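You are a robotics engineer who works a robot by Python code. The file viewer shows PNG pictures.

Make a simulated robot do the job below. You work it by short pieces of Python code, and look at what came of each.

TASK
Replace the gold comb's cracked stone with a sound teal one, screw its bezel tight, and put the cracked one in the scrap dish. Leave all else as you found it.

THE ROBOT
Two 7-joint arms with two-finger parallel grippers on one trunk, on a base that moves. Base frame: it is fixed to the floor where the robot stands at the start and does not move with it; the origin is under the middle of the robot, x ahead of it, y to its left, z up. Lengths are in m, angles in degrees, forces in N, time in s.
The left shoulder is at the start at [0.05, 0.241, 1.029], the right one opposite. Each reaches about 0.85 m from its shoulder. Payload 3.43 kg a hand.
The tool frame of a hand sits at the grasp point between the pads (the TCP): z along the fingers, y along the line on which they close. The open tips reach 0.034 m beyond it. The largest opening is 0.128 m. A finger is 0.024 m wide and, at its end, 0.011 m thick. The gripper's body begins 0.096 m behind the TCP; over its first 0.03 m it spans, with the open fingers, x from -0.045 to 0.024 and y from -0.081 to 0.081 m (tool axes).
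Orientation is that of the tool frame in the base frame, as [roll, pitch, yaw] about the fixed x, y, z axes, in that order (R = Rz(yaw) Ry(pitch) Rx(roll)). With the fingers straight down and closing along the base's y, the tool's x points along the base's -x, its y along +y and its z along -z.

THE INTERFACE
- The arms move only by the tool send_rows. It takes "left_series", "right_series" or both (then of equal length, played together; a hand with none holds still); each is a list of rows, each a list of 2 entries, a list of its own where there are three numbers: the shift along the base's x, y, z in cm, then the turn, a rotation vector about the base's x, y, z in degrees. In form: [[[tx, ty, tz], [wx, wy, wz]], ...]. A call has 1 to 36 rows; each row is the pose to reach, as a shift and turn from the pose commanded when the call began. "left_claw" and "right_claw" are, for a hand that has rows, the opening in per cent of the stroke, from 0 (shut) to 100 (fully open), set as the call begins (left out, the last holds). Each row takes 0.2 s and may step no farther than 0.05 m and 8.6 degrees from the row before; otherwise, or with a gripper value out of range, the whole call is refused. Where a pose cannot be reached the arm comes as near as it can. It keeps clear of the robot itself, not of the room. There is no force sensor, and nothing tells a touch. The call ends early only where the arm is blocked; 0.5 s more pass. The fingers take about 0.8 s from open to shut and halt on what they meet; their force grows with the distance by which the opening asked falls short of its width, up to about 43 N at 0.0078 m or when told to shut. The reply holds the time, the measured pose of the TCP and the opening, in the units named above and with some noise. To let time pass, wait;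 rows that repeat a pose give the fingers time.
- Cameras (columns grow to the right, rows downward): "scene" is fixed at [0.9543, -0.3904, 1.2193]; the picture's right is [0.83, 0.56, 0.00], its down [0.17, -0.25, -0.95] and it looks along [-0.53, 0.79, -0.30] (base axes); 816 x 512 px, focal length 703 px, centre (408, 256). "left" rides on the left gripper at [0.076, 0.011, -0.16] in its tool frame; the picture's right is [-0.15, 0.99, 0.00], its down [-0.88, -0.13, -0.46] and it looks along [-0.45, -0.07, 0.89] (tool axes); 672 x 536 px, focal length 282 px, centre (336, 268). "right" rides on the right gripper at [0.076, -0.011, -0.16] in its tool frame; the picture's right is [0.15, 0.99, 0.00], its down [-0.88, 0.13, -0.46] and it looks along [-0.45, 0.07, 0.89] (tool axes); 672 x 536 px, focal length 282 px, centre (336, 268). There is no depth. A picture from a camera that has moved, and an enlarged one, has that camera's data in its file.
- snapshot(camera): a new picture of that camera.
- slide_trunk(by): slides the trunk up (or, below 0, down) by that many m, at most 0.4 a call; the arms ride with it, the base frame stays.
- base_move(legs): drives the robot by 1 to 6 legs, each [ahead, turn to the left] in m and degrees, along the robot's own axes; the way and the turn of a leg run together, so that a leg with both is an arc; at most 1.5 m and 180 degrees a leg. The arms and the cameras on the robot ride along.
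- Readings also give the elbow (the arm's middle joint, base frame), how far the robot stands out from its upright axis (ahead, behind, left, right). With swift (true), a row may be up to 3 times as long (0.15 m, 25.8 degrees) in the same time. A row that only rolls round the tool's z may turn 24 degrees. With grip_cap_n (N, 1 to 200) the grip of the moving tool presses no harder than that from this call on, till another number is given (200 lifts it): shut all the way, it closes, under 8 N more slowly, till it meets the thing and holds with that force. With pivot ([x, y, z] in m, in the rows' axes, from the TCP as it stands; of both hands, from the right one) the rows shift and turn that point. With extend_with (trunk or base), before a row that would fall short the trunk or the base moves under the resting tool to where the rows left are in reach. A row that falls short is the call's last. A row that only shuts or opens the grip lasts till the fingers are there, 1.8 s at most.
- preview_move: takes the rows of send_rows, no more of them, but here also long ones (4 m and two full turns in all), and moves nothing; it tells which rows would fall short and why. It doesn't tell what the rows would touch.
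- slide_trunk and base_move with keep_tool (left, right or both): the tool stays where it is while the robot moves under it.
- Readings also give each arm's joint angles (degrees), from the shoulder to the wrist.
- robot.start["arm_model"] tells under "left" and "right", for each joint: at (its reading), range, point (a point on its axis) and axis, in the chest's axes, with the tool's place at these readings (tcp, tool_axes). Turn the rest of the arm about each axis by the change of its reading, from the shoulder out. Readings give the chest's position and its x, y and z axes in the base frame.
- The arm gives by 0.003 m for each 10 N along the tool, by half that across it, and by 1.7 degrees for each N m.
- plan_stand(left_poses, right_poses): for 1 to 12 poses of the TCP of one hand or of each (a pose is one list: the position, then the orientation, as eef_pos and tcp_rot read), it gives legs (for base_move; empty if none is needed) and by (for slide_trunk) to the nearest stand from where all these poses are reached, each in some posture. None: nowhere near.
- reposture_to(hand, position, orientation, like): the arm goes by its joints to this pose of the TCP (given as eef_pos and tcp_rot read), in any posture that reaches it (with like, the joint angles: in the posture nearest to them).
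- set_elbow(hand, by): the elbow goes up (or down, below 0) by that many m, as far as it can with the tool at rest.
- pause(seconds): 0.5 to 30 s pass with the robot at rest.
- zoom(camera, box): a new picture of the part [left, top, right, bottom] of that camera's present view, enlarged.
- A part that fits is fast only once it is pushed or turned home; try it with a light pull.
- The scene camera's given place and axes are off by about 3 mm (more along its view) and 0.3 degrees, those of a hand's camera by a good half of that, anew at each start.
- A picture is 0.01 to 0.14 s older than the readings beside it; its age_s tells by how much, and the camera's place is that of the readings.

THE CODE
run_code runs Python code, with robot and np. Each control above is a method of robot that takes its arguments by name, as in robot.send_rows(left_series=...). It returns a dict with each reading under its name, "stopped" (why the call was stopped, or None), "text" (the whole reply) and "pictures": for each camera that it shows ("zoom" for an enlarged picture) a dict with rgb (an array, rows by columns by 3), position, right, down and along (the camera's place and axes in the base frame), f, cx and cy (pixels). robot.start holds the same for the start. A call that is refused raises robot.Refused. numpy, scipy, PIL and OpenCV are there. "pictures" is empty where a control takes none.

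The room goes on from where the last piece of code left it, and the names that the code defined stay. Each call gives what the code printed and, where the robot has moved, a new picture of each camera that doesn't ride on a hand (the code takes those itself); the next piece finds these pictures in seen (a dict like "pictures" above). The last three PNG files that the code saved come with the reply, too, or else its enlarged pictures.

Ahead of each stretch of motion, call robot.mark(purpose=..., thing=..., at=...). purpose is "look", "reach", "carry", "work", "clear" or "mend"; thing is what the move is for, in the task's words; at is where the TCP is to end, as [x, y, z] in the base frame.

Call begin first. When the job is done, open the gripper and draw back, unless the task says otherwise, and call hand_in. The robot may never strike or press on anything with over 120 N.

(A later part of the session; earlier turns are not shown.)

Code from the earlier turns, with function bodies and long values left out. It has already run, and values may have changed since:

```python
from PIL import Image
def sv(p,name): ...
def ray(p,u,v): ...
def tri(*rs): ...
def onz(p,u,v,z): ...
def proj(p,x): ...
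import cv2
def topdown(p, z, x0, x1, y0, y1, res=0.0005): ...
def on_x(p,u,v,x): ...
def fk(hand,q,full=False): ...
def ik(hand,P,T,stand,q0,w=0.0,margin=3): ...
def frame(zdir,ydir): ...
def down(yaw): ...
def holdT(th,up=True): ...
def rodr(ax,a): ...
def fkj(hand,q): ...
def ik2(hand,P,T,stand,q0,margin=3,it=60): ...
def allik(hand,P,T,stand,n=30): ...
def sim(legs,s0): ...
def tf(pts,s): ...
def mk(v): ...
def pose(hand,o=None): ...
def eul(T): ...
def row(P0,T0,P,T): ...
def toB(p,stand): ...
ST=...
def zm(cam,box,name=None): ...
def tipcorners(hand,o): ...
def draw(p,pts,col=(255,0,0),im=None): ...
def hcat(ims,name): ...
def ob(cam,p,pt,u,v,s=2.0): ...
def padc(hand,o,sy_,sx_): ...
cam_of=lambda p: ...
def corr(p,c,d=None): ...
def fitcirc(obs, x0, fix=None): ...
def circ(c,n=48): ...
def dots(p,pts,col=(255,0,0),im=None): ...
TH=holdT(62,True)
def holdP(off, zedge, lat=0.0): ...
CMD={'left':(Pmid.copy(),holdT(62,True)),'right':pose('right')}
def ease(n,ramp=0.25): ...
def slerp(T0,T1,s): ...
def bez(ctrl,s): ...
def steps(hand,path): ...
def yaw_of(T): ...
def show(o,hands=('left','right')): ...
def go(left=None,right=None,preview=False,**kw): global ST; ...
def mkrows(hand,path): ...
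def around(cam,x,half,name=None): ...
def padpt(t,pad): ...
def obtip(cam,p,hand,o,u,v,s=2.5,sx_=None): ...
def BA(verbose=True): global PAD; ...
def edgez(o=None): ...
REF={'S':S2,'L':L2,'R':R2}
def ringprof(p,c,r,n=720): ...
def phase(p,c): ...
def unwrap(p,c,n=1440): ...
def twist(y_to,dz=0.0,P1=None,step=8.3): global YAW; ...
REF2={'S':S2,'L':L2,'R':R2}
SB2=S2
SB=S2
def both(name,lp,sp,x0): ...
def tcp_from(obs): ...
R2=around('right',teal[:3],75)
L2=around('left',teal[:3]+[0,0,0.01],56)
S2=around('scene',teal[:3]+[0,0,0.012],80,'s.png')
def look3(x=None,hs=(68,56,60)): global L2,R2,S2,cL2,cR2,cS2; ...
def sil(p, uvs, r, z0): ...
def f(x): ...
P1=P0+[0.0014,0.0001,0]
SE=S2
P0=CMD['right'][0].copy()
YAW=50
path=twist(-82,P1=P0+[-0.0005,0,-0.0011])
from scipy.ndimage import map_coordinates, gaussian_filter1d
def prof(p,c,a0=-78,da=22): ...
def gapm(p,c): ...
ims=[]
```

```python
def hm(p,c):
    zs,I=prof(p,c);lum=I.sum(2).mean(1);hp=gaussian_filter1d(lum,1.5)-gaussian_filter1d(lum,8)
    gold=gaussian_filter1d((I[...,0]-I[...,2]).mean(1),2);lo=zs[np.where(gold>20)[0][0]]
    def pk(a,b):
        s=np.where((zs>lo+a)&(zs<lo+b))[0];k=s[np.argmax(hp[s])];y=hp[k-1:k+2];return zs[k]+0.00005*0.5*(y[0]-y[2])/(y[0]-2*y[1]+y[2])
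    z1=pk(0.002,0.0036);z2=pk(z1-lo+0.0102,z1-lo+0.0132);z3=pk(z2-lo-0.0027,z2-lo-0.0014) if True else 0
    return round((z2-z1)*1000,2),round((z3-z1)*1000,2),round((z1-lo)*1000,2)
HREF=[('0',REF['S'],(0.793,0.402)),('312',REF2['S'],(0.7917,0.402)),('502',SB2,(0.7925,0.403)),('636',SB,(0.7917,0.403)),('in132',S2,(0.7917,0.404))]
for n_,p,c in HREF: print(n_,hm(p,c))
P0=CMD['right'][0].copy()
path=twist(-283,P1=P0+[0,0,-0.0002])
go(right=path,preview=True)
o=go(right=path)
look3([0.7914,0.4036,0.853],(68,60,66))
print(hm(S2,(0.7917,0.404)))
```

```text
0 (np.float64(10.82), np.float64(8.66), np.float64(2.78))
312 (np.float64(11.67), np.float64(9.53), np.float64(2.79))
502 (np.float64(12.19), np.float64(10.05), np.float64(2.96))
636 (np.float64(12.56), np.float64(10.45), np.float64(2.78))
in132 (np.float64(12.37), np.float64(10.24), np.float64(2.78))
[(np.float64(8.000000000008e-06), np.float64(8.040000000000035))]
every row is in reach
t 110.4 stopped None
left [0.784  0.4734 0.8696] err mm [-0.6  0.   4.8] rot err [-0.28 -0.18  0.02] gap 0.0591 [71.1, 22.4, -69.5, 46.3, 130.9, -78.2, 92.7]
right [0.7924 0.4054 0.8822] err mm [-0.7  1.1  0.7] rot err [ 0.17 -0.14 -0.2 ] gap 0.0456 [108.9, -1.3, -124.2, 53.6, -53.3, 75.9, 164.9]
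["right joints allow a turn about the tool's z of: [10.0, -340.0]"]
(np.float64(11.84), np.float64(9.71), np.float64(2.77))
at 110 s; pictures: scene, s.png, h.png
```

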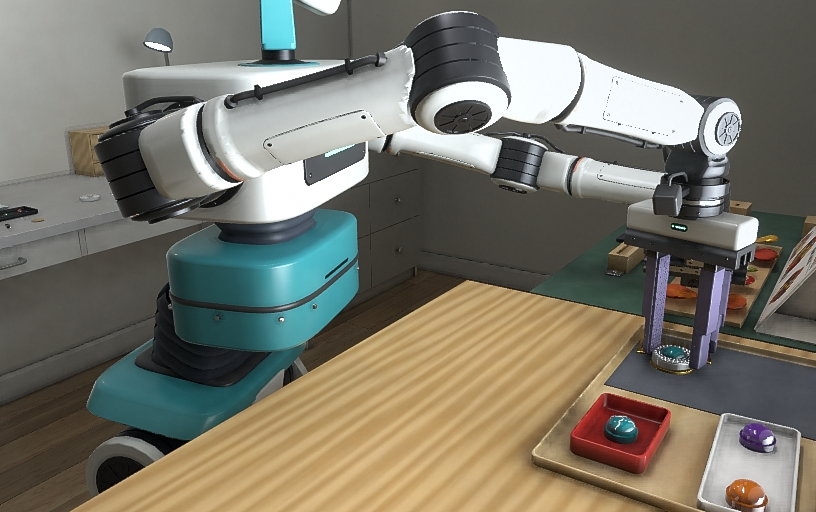

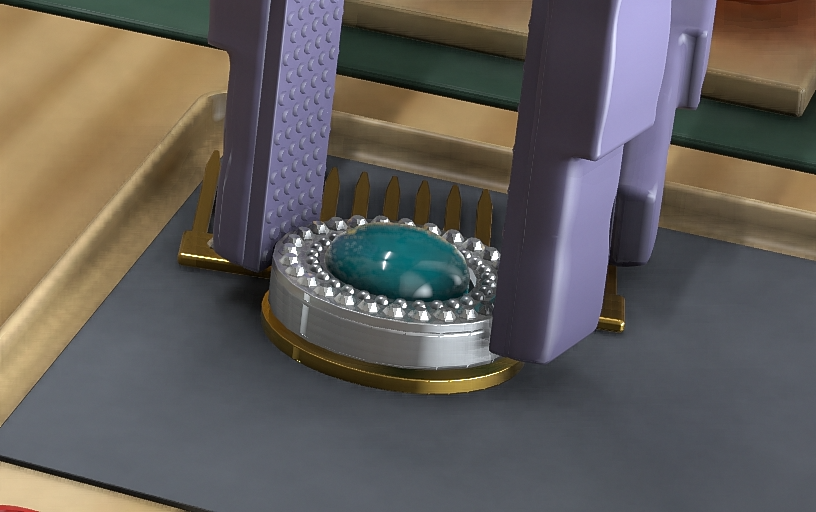

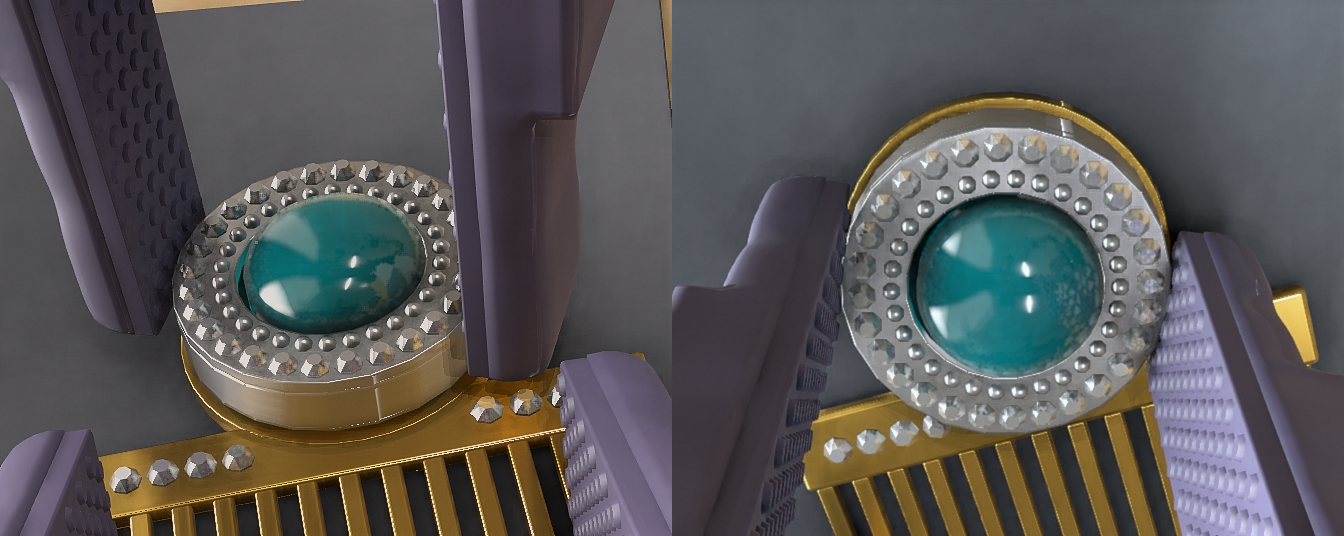

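```python
P0=CMD['right'][0]+[0.0002,-0.0003,0.0005]
o=go(right=[(P0,down(YAW))]*2,right_claw=43)
o=go(right=twist(-62,0.0,step=23))
look3([0.7914,0.4036,0.853],(68,60,66))
print(hm(S2,(0.7917,0.404)))
```

```text
t 111.3 stopped None
left [0.7841 0.4734 0.8696] err mm [-0.5  0.   4.8] rot err [-0.28 -0.18  0.02] gap 0.0588 [71.1, 22.4, -69.5, 46.3, 131.0, -78.2, 92.7]
right [0.7922 0.4036 0.883 ] err mm [-1.1 -0.4  1. ] rot err [ 0.07 -0.12 -0.2 ] gap 0.0546 [108.9, -1.0, -124.3, 54.0, -53.4, 75.7, 164.9]
["right joints allow a turn about the tool's z of: [10.0, -340.0]"]
t 113.9 stopped None
left [0.7841 0.4735 0.8696] err mm [-0.5  0.1  4.8] rot err [-0.28 -0.18  0.02] gap 0.0588 [71.0, 22.3, -69.6, 46.1, 131.0, -78.2, 92.6]
right [0.7921 0.4036 0.8833] err mm [-1.2 -0.4  1.3] rot err [ 0.49 -0.08  0.1 ] gap 0.0546 [99.7, 3.4, -103.7, 54.3, -74.4, 84.8, -51.5]
["right joints allow a turn about the tool's z of: [230.0, -120.0]"]
(np.float64(11.87), np.float64(9.74), np.float64(2.79))
at 114 s; pictures: scene, s.png, h.png
```

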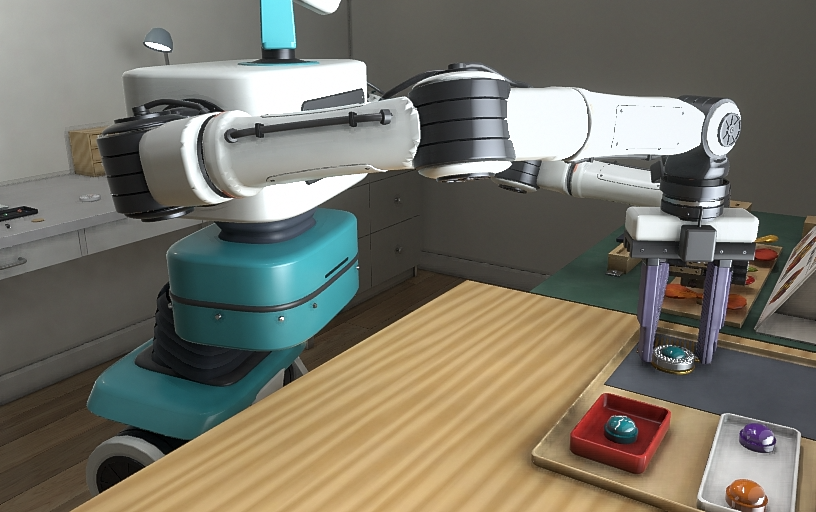

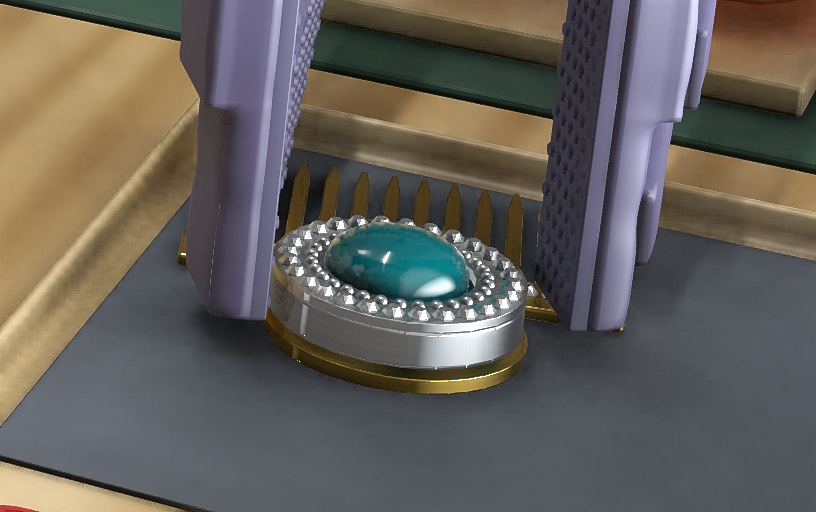

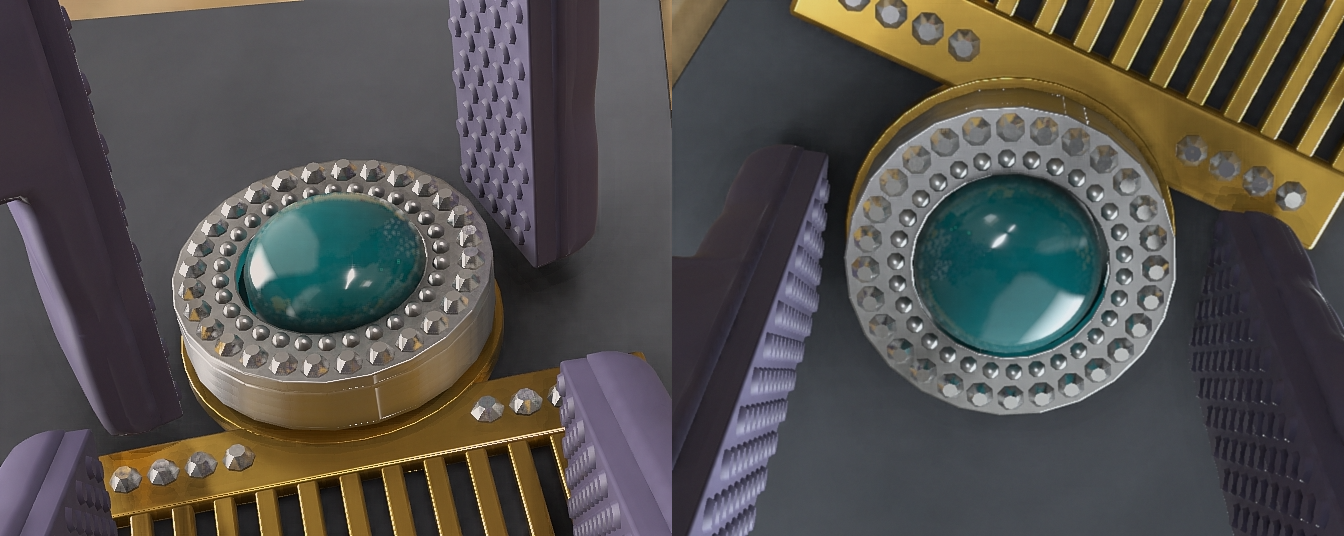

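```python
P0=CMD['right'][0]+[0,0,-0.0003]
o=go(right=[(P0,down(YAW))],right_claw=0)
o=go(right=twist(-282,P1=P0+[0,0,-0.0007]))
look3([0.7914,0.4036,0.853],(68,60,66))
print(hm(S2,(0.7917,0.404)))
```

```text
t 114.9 stopped None
left [0.7842 0.4735 0.8696] err mm [-0.4  0.1  4.8] rot err [-0.28 -0.18  0.02] gap 0.0588 [71.0, 22.3, -69.5, 46.1, 131.0, -78.2, 92.6]
right [0.7925 0.4041 0.8807] err mm [-0.8  0.1 -1. ] rot err [-0.01  0.22 -0.1 ] gap 0.046 [99.4, 2.8, -103.7, 53.2, -74.2, 85.3, -52.1]
["right joints allow a turn about the tool's z of: [230.0, -120.0]"]
t 120.8 stopped None
left [0.7839 0.4732 0.8696] err mm [-0.7 -0.2  4.8] rot err [-0.38 -0.19  0.02] gap 0.0588 [71.2, 22.4, -69.5, 46.4, 131.0, -78.2, 92.8]
right [0.7924 0.4062 0.8812] err mm [-0.9  2.2  0.2] rot err [-0.16 -0.27  0.1 ] gap 0.046 [108.5, -1.1, -123.5, 53.5, -54.4, 76.5, 163.9]
["right joints allow a turn about the tool's z of: [10.0, -340.0]"]
(np.float64(11.28), np.float64(9.09), np.float64(2.8))
at 121 s; pictures: scene, s.png, h.png
```

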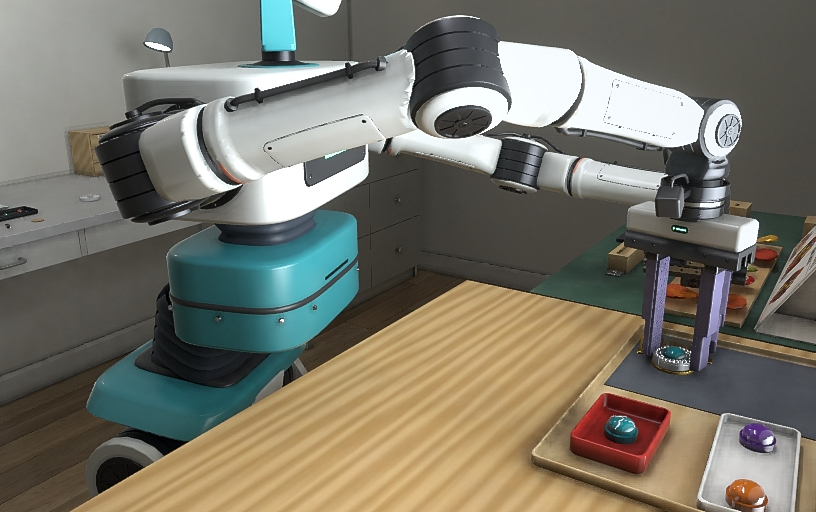

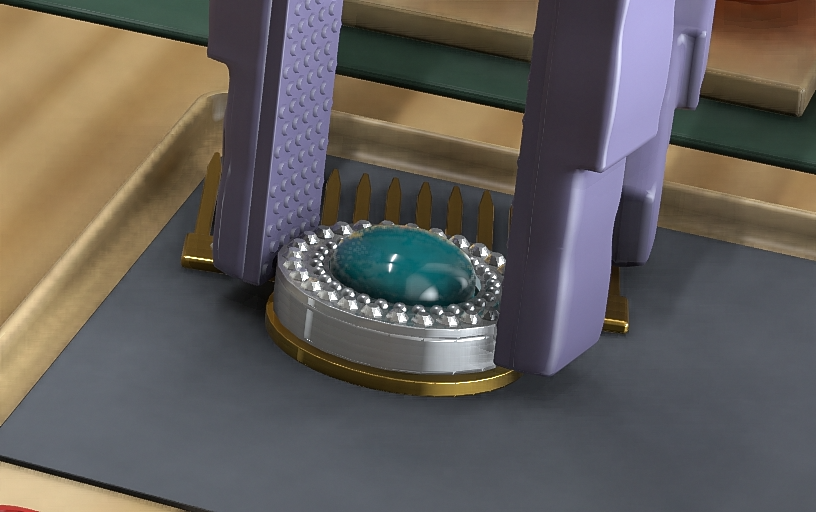

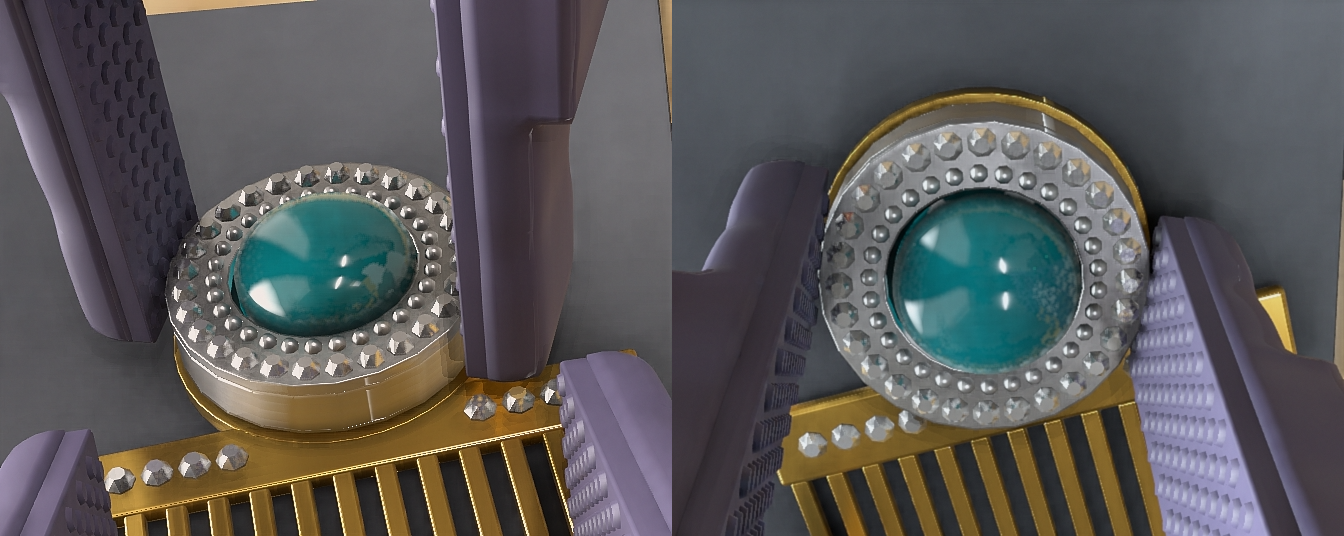

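```python
P0=CMD['right'][0]+[0.0003,-0.0002,0.0006]
Pl=CMD['left'][0]+[0,0,-0.0012]
o=go(left=[(Pl,TH)]*2,right=[(P0,down(YAW))]*2,right_claw=43)
o=go(right=twist(-88,0.0,step=23))
look3([0.7914,0.4036,0.853],(68,60,66))
print(hm(S2,(0.7925,0.404)))
```

```text
t 121.6 stopped None
left [0.7839 0.473  0.8691] err mm [-0.7 -0.4  5.5] rot err [-0.47 -0.3   0.1 ] gap 0.0588 [71.1, 22.5, -69.4, 46.5, 131.0, -78.2, 92.7]
right [0.7922 0.4063 0.8817] err mm [-1.4  2.5  0.1] rot err [-0.16 -0.27  0.2 ] gap 0.055 [108.6, -1.0, -123.4, 53.7, -54.4, 76.4, 163.9]
["left joints allow a turn about the tool's z of: [270.0, -90.0]", "right joints allow a turn about the tool's z of: [10.0, -340.0]"]
t 124.0 stopped None
left [0.7839 0.473  0.8691] err mm [-0.7 -0.4  5.5] rot err [-0.47 -0.25  0.01] gap 0.0588 [70.9, 22.3, -69.5, 46.1, 131.0, -78.2, 92.4]
right [0.7935 0.4039 0.8817] err mm [-0.1  0.1  0.1] rot err [-0.2  -0.01  0.1 ] gap 0.055 [100.1, 2.6, -105.2, 53.5, -73.2, 84.6, -26.1]
["right joints allow a turn about the tool's z of: [210.0, -140.0]"]
(np.float64(11.25), np.float64(9.1), np.float64(2.83))
at 124 s; pictures: scene, s.png, h.png
```

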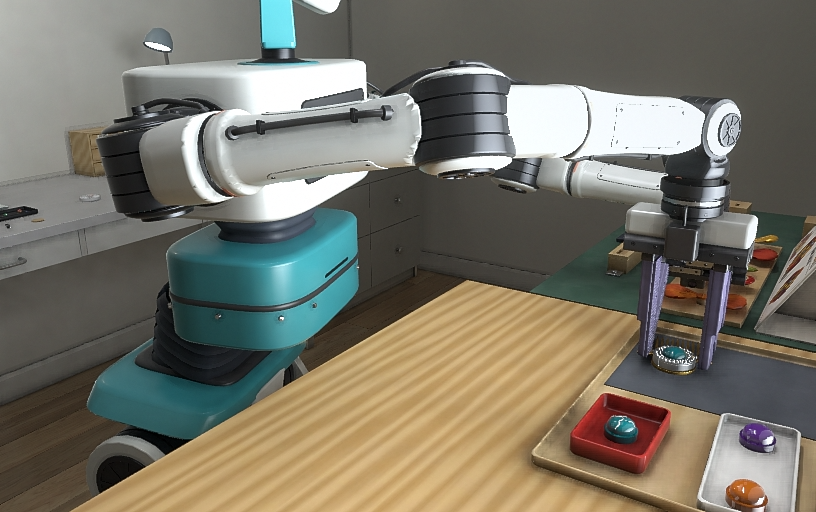

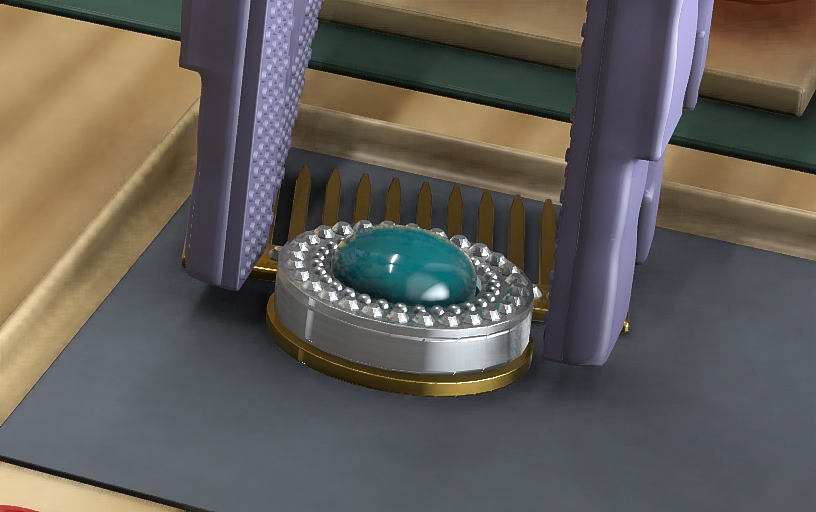

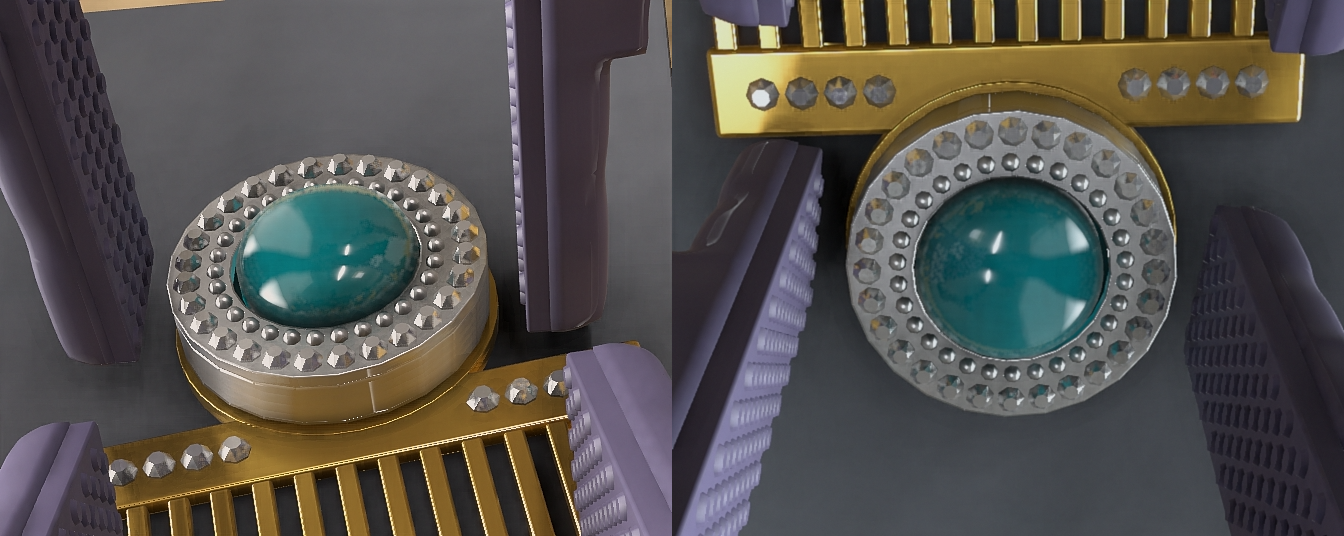

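```python
def combang(p):
    # angle of the comb from its teeth, in the scene picture
    im=topdown(corr(p,'S'),0.8433,0.765,0.815,0.432,0.468,0.0001).astype(np.float32);g=im[...,0]-im[...,2]
    best=[]
    for a_ in np.arange(0,20,0.1):
        M=cv2.getRotationMatrix2D((g.shape[1]/2,g.shape[0]/2),-a_,1);r=cv2.warpAffine(g,M,g.shape[::-1]);best.append(r[80:-80,60:-60].mean(1).std())
    return np.arange(0,20,0.1)[np.argmax(best)]
S_before=S2;L_before=L2
P0=CMD['right'][0].copy()
o=go(right=[(P0,down(YAW))],right_claw=0)
o=go(right=twist(-243,P1=P0+[0,0,-0.0004]))
look3([0.7914,0.4036,0.853],(68,60,66))
print(hm(S2,(0.7925,0.404)))
```

```text
t 124.8 stopped None
left [0.7838 0.4732 0.8691] err mm [-0.8 -0.2  5.5] rot err [-0.67 -0.28  0.11] gap 0.0588 [70.9, 22.3, -69.5, 46.1, 131.0, -78.2, 92.4]
right [0.7938 0.4043 0.882 ] err mm [0.2 0.5 0.4] rot err [-0.1 -0.1 -0.1] gap 0.0458 [100.2, 2.7, -105.2, 53.6, -73.2, 84.5, -25.8]
["right joints allow a turn about the tool's z of: [210.0, -140.0]"]
t 129.3 stopped None
left [0.7837 0.4728 0.8691] err mm [-0.9 -0.6  5.5] rot err [-0.48 -0.2  -0.08] gap 0.0588 [70.9, 22.4, -69.5, 46.2, 131.0, -78.2, 92.5]
right [0.7938 0.4034 0.8816] err mm [ 0.2 -0.4  0.4] rot err [-0.27  0.09 -0.  ] gap 0.0456 [106.5, -0.1, -119.4, 53.1, -58.7, 78.4, 125.8]
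["right joints allow a turn about the tool's z of: [50.0, -300.0]"]
(np.float64(10.81), np.float64(8.71), np.float64(2.81))
at 129 s; pictures: scene, s.png, h.png
```

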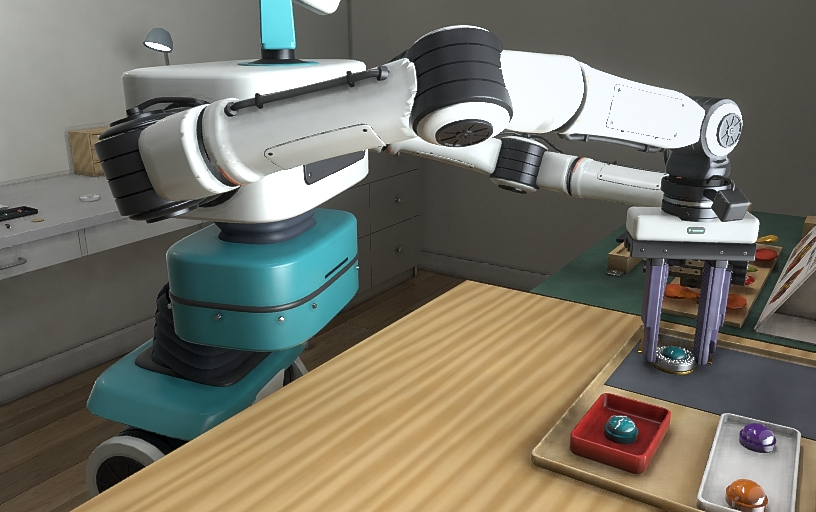

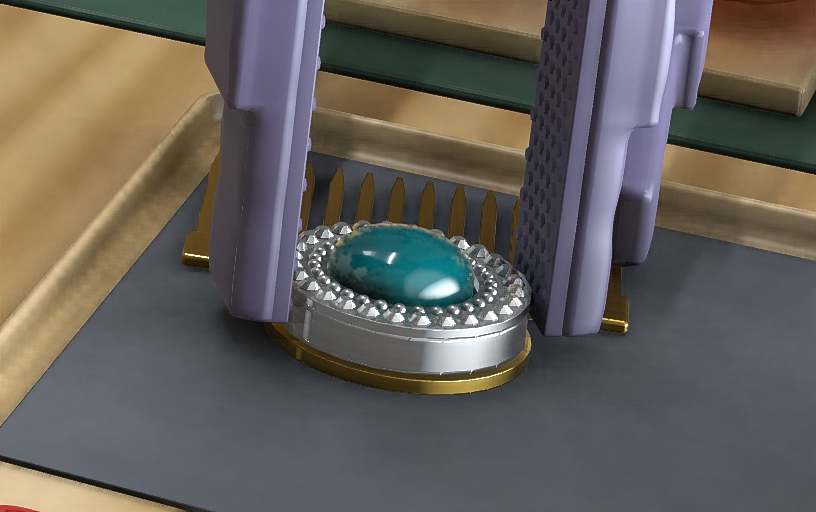

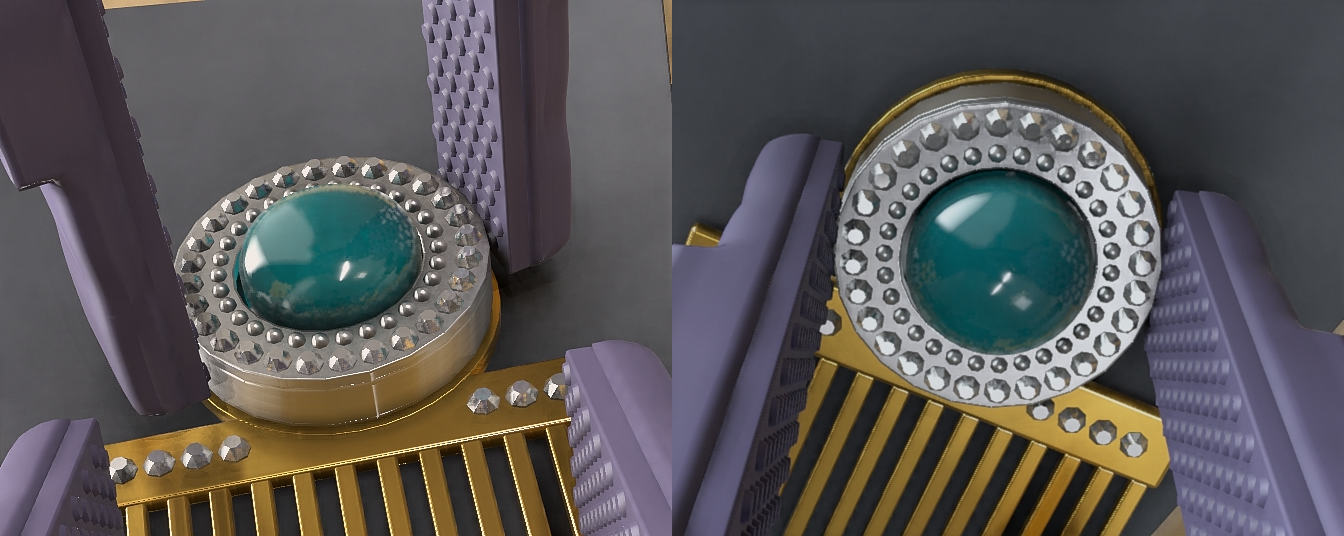

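```python
def toothshift(pa,pb):
    # lateral shift of the teeth (mm) between two scene pictures of the same box
    out=[]
    for p in (pa,pb):
        c=corr(p,'S');im=np.asarray(p['rgb']).astype(float);g=im[...,0]-im[...,2]
        lat=np.arange(-0.017,0.013,0.00005);rows_=[]
        for off in np.linspace(0.052,0.062,8):
            X=np.array([0.7925,0.4045,0.8433])+np.outer(lat,[0.98,0.19,0])+off*np.array([-0.19,0.98,0])-c['position']
            zz=X@c['along'];rows_.append(map_coordinates(g,[c['cy']+c['f']*(X@c['down'])/zz,c['cx']+c['f']*(X@c['right'])/zz],order=1))
        pr=np.mean(rows_,0);pr-=pr.mean();out.append(np.angle((pr*np.hanning(len(pr))*np.exp(-2j*np.pi*lat/0.006)).sum()))
    return round(-((out[1]-out[0]+np.pi)%(2*np.pi)-np.pi)/(2*np.pi)*6,2)
print('teeth moved in last stroke',toothshift(S_before,S2))
S_b=S2;R_b=R2;ST_b=dict(ST)
o=go(right=twist(-257,0.0,step=3.5))
look3([0.7914,0.4036,0.853],(68,60,66))
print(hm(S2,(0.7925,0.404)),'teeth moved',toothshift(S_b,S2))
```

```text
teeth moved in last stroke 0.53
t 130.6 stopped None
left [0.7837 0.473  0.8691] err mm [-0.9 -0.4  5.5] rot err [-0.48 -0.2  -0.08] gap 0.0588 [70.9, 22.4, -69.5, 46.2, 131.0, -78.2, 92.5]
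right [0.7932 0.4038 0.8816] err mm [-0.4  0.   0.4] rot err [-0.02  0.1   0.5 ] gap 0.0457 [107.0, -0.4, -120.5, 53.2, -57.3, 77.8, 139.1]
["right joints allow a turn about the tool's z of: [40.0, -310.0]"]
(np.float64(10.76), np.float64(8.65), np.float64(2.75)) teeth moved 2.18
at 131 s; pictures: scene, s.png, h.png
```

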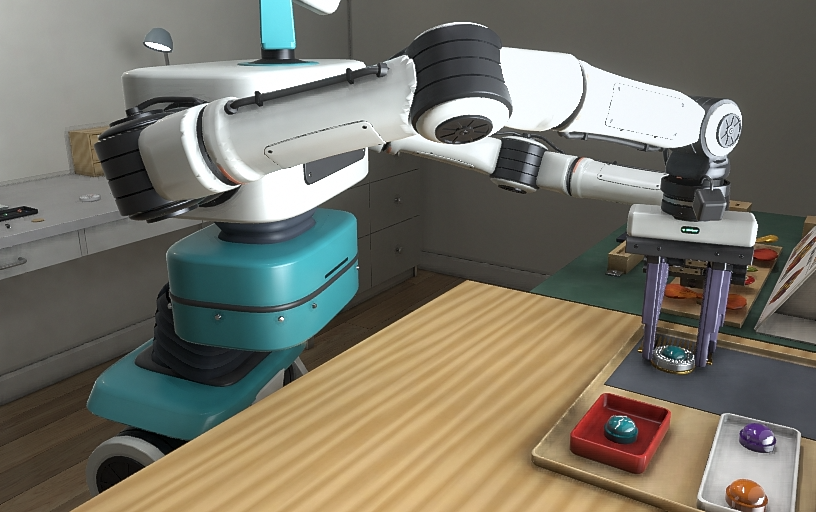

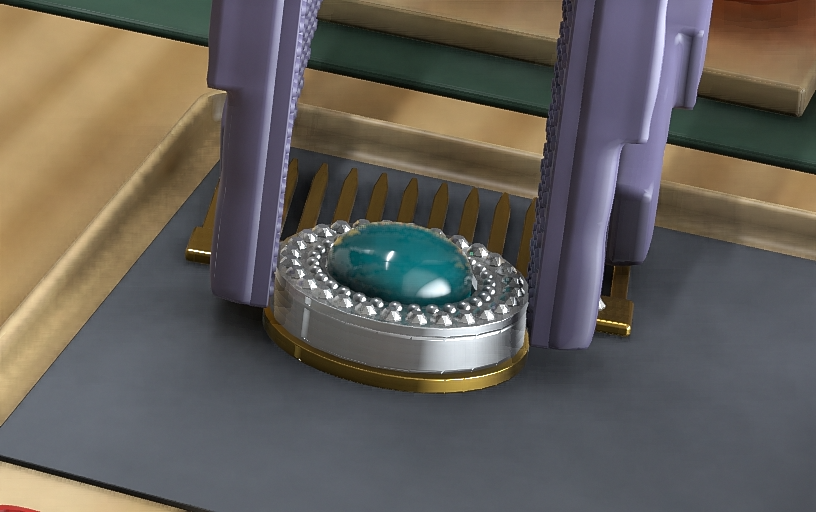

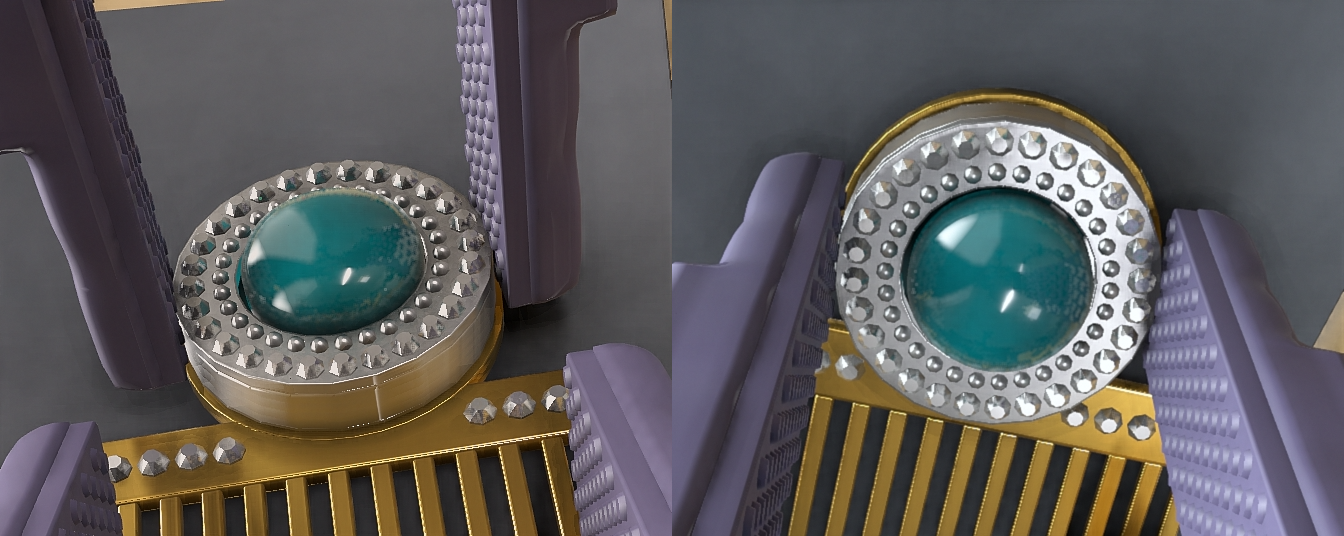

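```python
def relang(p,yaw):
    c=corr(p,'R');im=np.asarray(p['rgb']).astype(float)
    # centre of bezel by search, then phase of the 28 studs and direction of the teeth
    g=im.mean(2);best=None
    def samp(X,img):
        X=X-c['position'];zz=X@c['along'];return map_coordinates(img,[c['cy']+c['f']*(X@c['down'])/zz,c['cx']+c['f']*(X@c['right'])/zz],order=1)
    gm=np.hypot(*np.gradient(cv2.GaussianBlur(g,(0,0),1.0)));an=np.linspace(0,2*np.pi,720,endpoint=False)
    for dx in np.arange(-0.003,0.0031,0.0003):
        for dy in np.arange(-0.003,0.0031,0.0003):
            cx,cy=0.793+dx,0.404+dy
            v=np.mean([samp(np.stack([cx+r*np.cos(an),cy+r*np.sin(an),np.full(720,0.8535)],1),gm) for r in (0.0195,0.0202,0.021)],0)
            f=(v*np.exp(-28j*an)).sum()
            if best is None or abs(f)>abs(best[0]): best=(f,cx,cy)
    ph=-np.degrees(np.angle(best[0]))/28
    gold=im[...,0]-im[...,2];sc=[];A=np.arange(0,20,0.1)
    for a_ in A:
        ex=np.array([np.cos(np.radians(a_)),np.sin(np.radians(a_)),0]);ey=np.array([-ex[1],ex[0],0])
        la,of=np.meshgrid(np.arange(-0.016,0.016,0.0002),np.arange(0.033,0.047,0.0005))
        X=np.array([best[1],best[2],0.8433])+la[...,None]*ex+of[...,None]*ey
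        sc.append(samp(X.reshape(-1,3),gold).reshape(la.shape).mean(0).std())
    ca_=A[np.argmax(sc)]
    return dict(stud=round(ph,2),comb=round(ca_,2),rel=round((ph-ca_)%(360/28),2))
print('before 14',relang(R_b,-243));print('after 14',relang(R2,-257))
S_b=S2
o=go(right=twist(-262,0.0,step=2))
look3([0.7914,0.4036,0.853],(68,60,66))
print(hm(S2,(0.7925,0.404)),'teeth moved',toothshift(S_b,S2),relang(R2,-262))
```

```text
before 14 {'stud': np.float64(1.91), 'comb': np.float64(11.9), 'rel': np.float64(2.87)}
after 14 {'stud': np.float64(-3.76), 'comb': np.float64(10.0), 'rel': np.float64(11.96)}
t 131.6 stopped None
left [0.7843 0.4733 0.8691] err mm [-0.3 -0.1  5.5] rot err [-0.45 -0.39  0.38] gap 0.0584 [70.9, 22.4, -69.5, 46.2, 131.0, -78.1, 92.5]
right [0.7912 0.4033 0.8808] err mm [-2.4 -0.5 -0.4] rot err [-0.13  0.18  0.3 ] gap 0.0457 [107.3, -0.3, -121.0, 53.5, -56.8, 77.4, 144.1]
["right joints allow a turn about the tool's z of: [30.0, -320.0]"]
(np.float64(10.71), np.float64(8.51), np.float64(2.76)) teeth moved 1.32 {'stud': np.float64(4.15), 'comb': np.float64(7.9), 'rel': np.float64(9.1)}
at 132 s; pictures: scene, s.png, h.png
```

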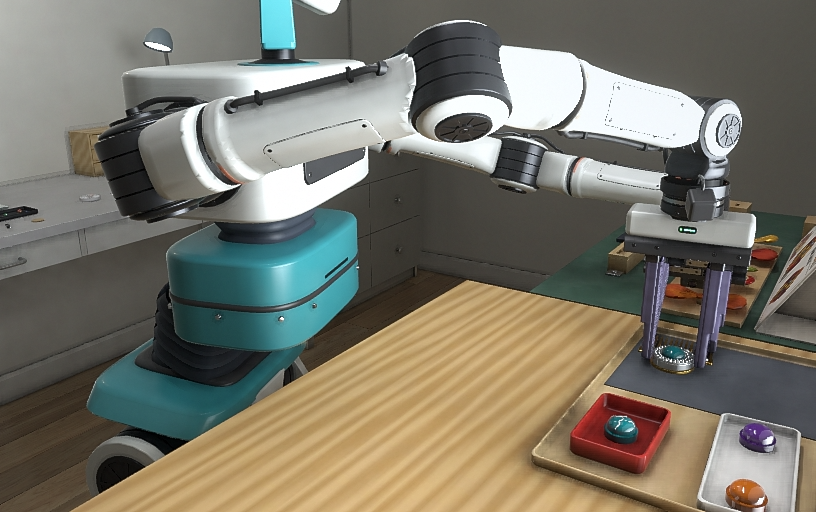

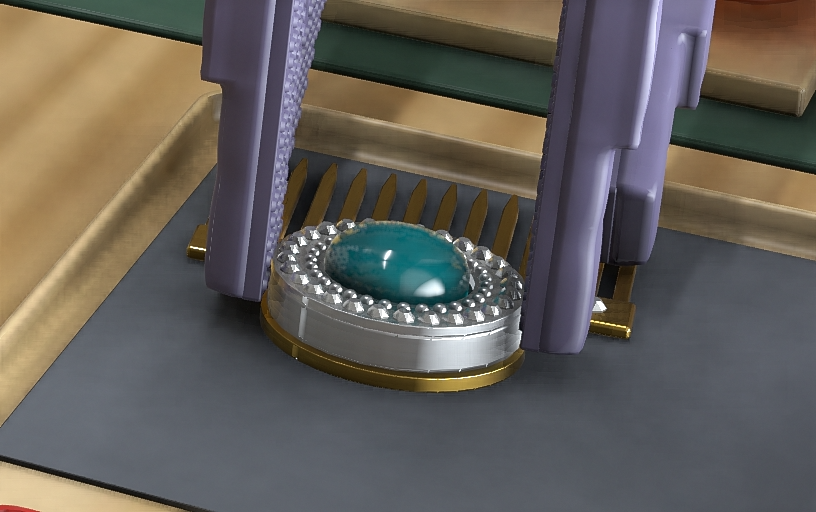

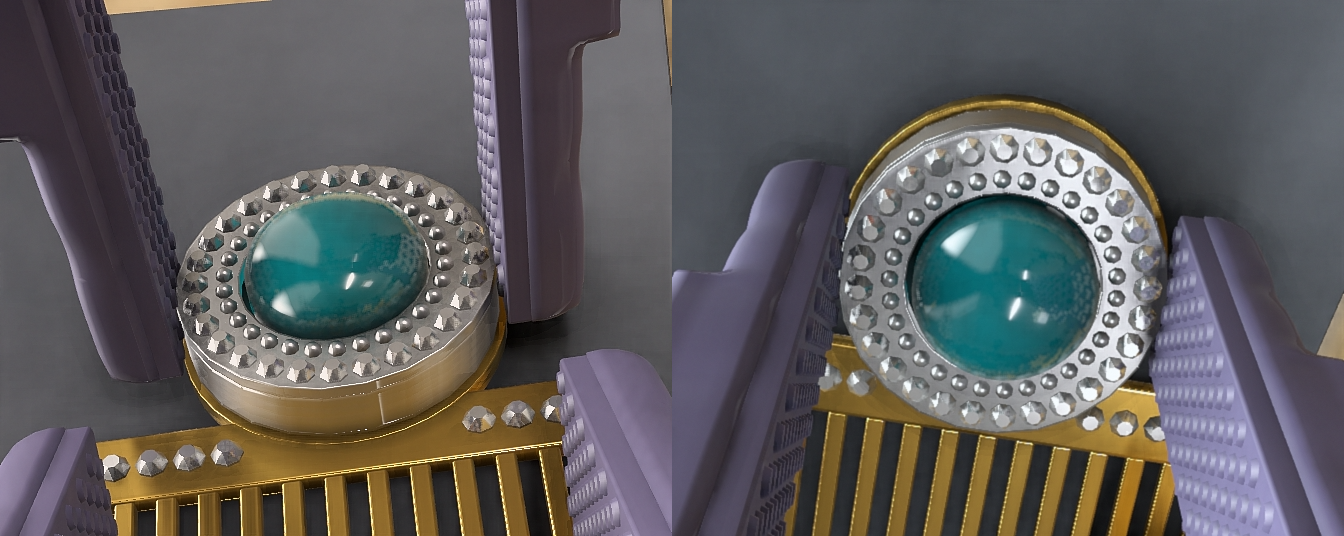

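```python
S_b=S2;R_b=R2
o=go(right=twist(-266,0.0,step=2))
look3([0.7914,0.4036,0.853],(68,60,66))
print(hm(S2,(0.7918,0.404)),'teeth moved',toothshift(S_b,S2),relang(R2,-266))
hcat([Image.fromarray(R_b['rgb']),Image.fromarray(R2['rgb'])],'a.png')
```

```text
t 132.3 stopped None
left [0.7848 0.474  0.8697] err mm [0.2 0.6 6.1] rot err [-0.45 -0.43  0.47] gap 0.0583 [70.9, 22.4, -69.4, 46.1, 131.0, -77.9, 92.5]
right [0.7911 0.4054 0.8817] err mm [-2.5  1.6  0.5] rot err [0.08 0.31 0.7 ] gap 0.0457 [107.4, -0.4, -121.3, 53.6, -56.3, 77.2, 147.7]
["right joints allow a turn about the tool's z of: [30.0, -320.0]"]
(np.float64(10.67), np.float64(8.47), np.float64(2.77)) teeth moved 2.21 {'stud': np.float64(-4.5), 'comb': np.float64(3.3), 'rel': np.float64(5.06)}
at 132 s; pictures: scene, s.png, h.png, a.png
```

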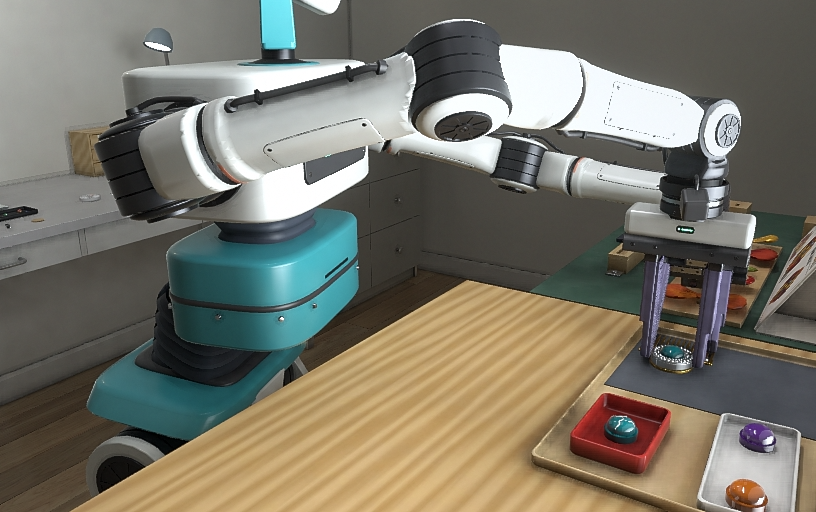

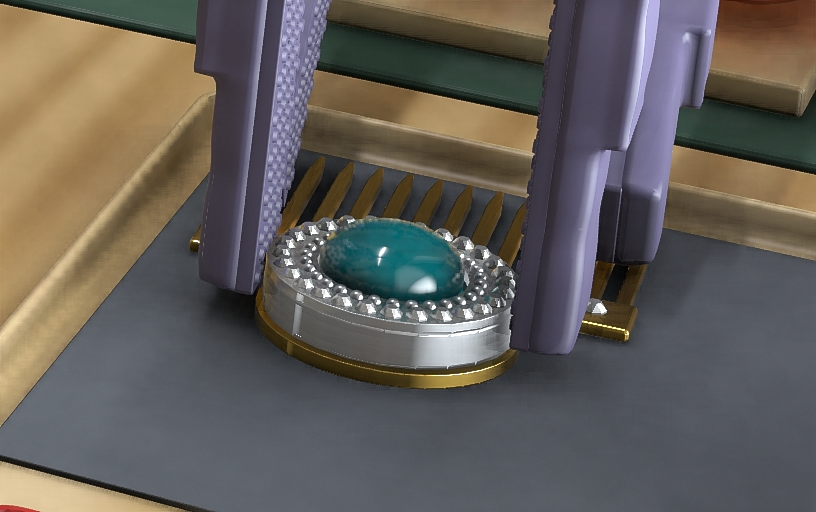

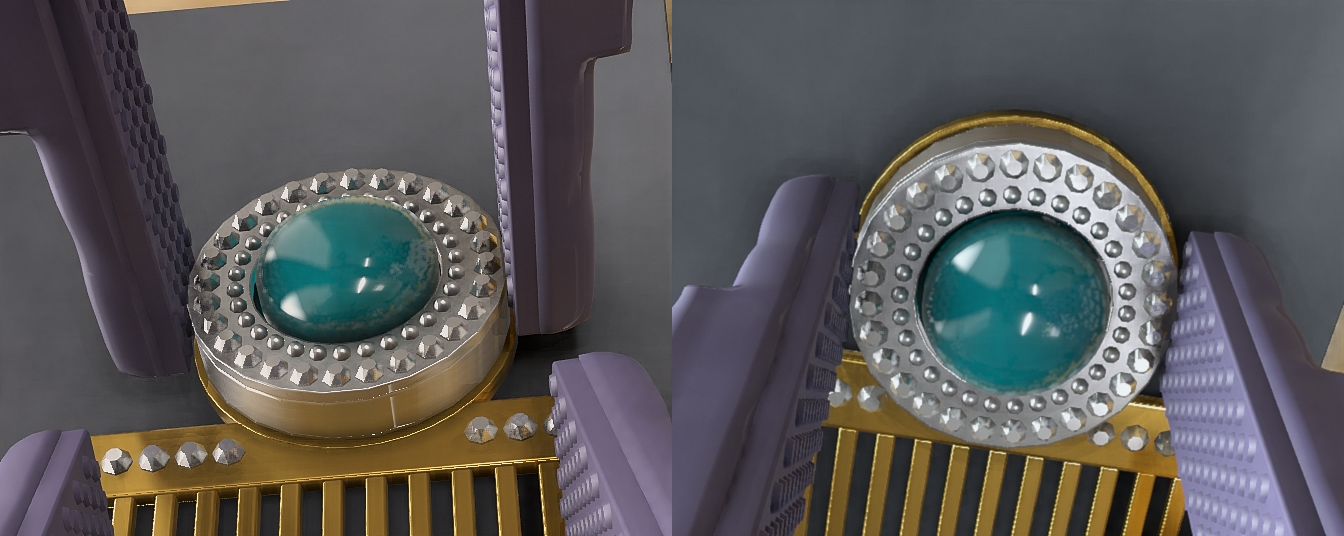

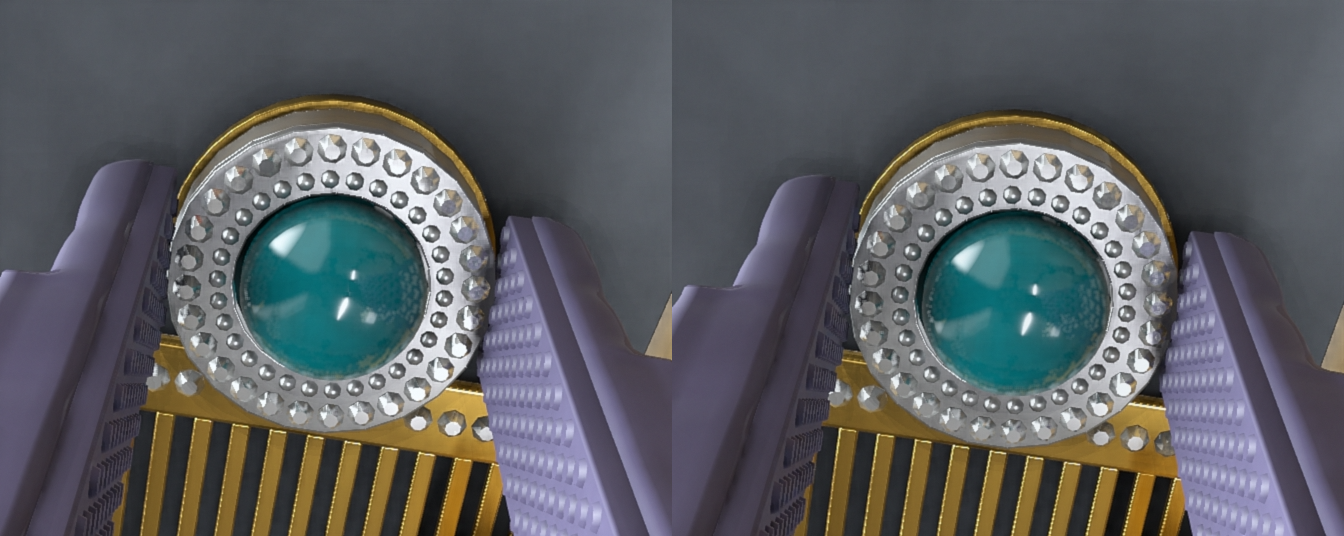

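```python
Pr0=CMD['right'][0].copy();Pl0=CMD['left'][0].copy()
Pr1=np.array([0.735,0.33,1.0]);Pl1=np.array([0.755,0.55,0.985])
robot.mark(purpose='clear',thing="gold comb",at=Pr1.tolist())
o=go(right=[(Pr0+[-0.0008,0,0],down(YAW+0.5))],right_claw=46);YAW+=0.5
Pr0=CMD['right'][0].copy()
ss=ease(13,0.45)
pr=[(bez([Pr0,Pr0+[0,0,0.06],Pr0+[0,0,0.11],Pr1],s),down(YAW)) for s in ss]
pl=[(bez([Pl0,Pl0+[0,0,0.04],Pl0+[0,0.01,0.09],Pl1],s),TH) for s in np.r_[0,ease(12,0.45)]]
go(pl,pr,preview=True)
o=go(pl,pr)
look3([0.7914,0.4036,0.853],(68,56,56))
print(hm(S2,(0.7918,0.404)))
SZ=zm('scene',[520,310,816,512],'a.png')
```

```text
t 133.1 stopped None
left [0.7846 0.4737 0.8696] err mm [0.  0.3 6. ] rot err [-0.46 -0.34  0.29] gap 0.0587 [70.9, 22.4, -69.4, 46.3, 131.0, -78.0, 92.5]
right [0.7921 0.4046 0.8827] err mm [-0.7  0.8  1.5] rot err [-0.2  -0.02 -0.2 ] gap 0.0588 [107.4, -0.6, -121.4, 53.1, -56.4, 77.4, 147.8]
["right joints allow a turn about the tool's z of: [30.0, -320.0]"]
[(np.float64(0.0201189894701337), np.float64(0.0)), (np.float64(0.017962145049975353), np.float64(0.0))]
every row is in reach
t 136.2 stopped None
left [0.7543 0.55   0.9848] err mm [-0.7  0.  -0.2] rot err [ 0.13 -0.22 -0.  ] gap 0.0588 [80.3, 32.7, -65.5, 51.5, 132.8, -89.3, 101.0]
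right [0.7346 0.329  1.0003] err mm [-0.4 -1.   0.3] rot err [-0.19 -0.12 -0.1 ] gap 0.0588 [127.3, 15.3, -119.0, 80.4, -51.5, 81.8, 155.6]
["left joints allow a turn about the tool's z of: [280.0, -80.0]", "right joints allow a turn about the tool's z of: [30.0, -330.0]"]
(np.float64(10.6), np.float64(8.43), np.float64(2.73))
at 136 s; pictures: scene, s.png, h.png, a.png
```

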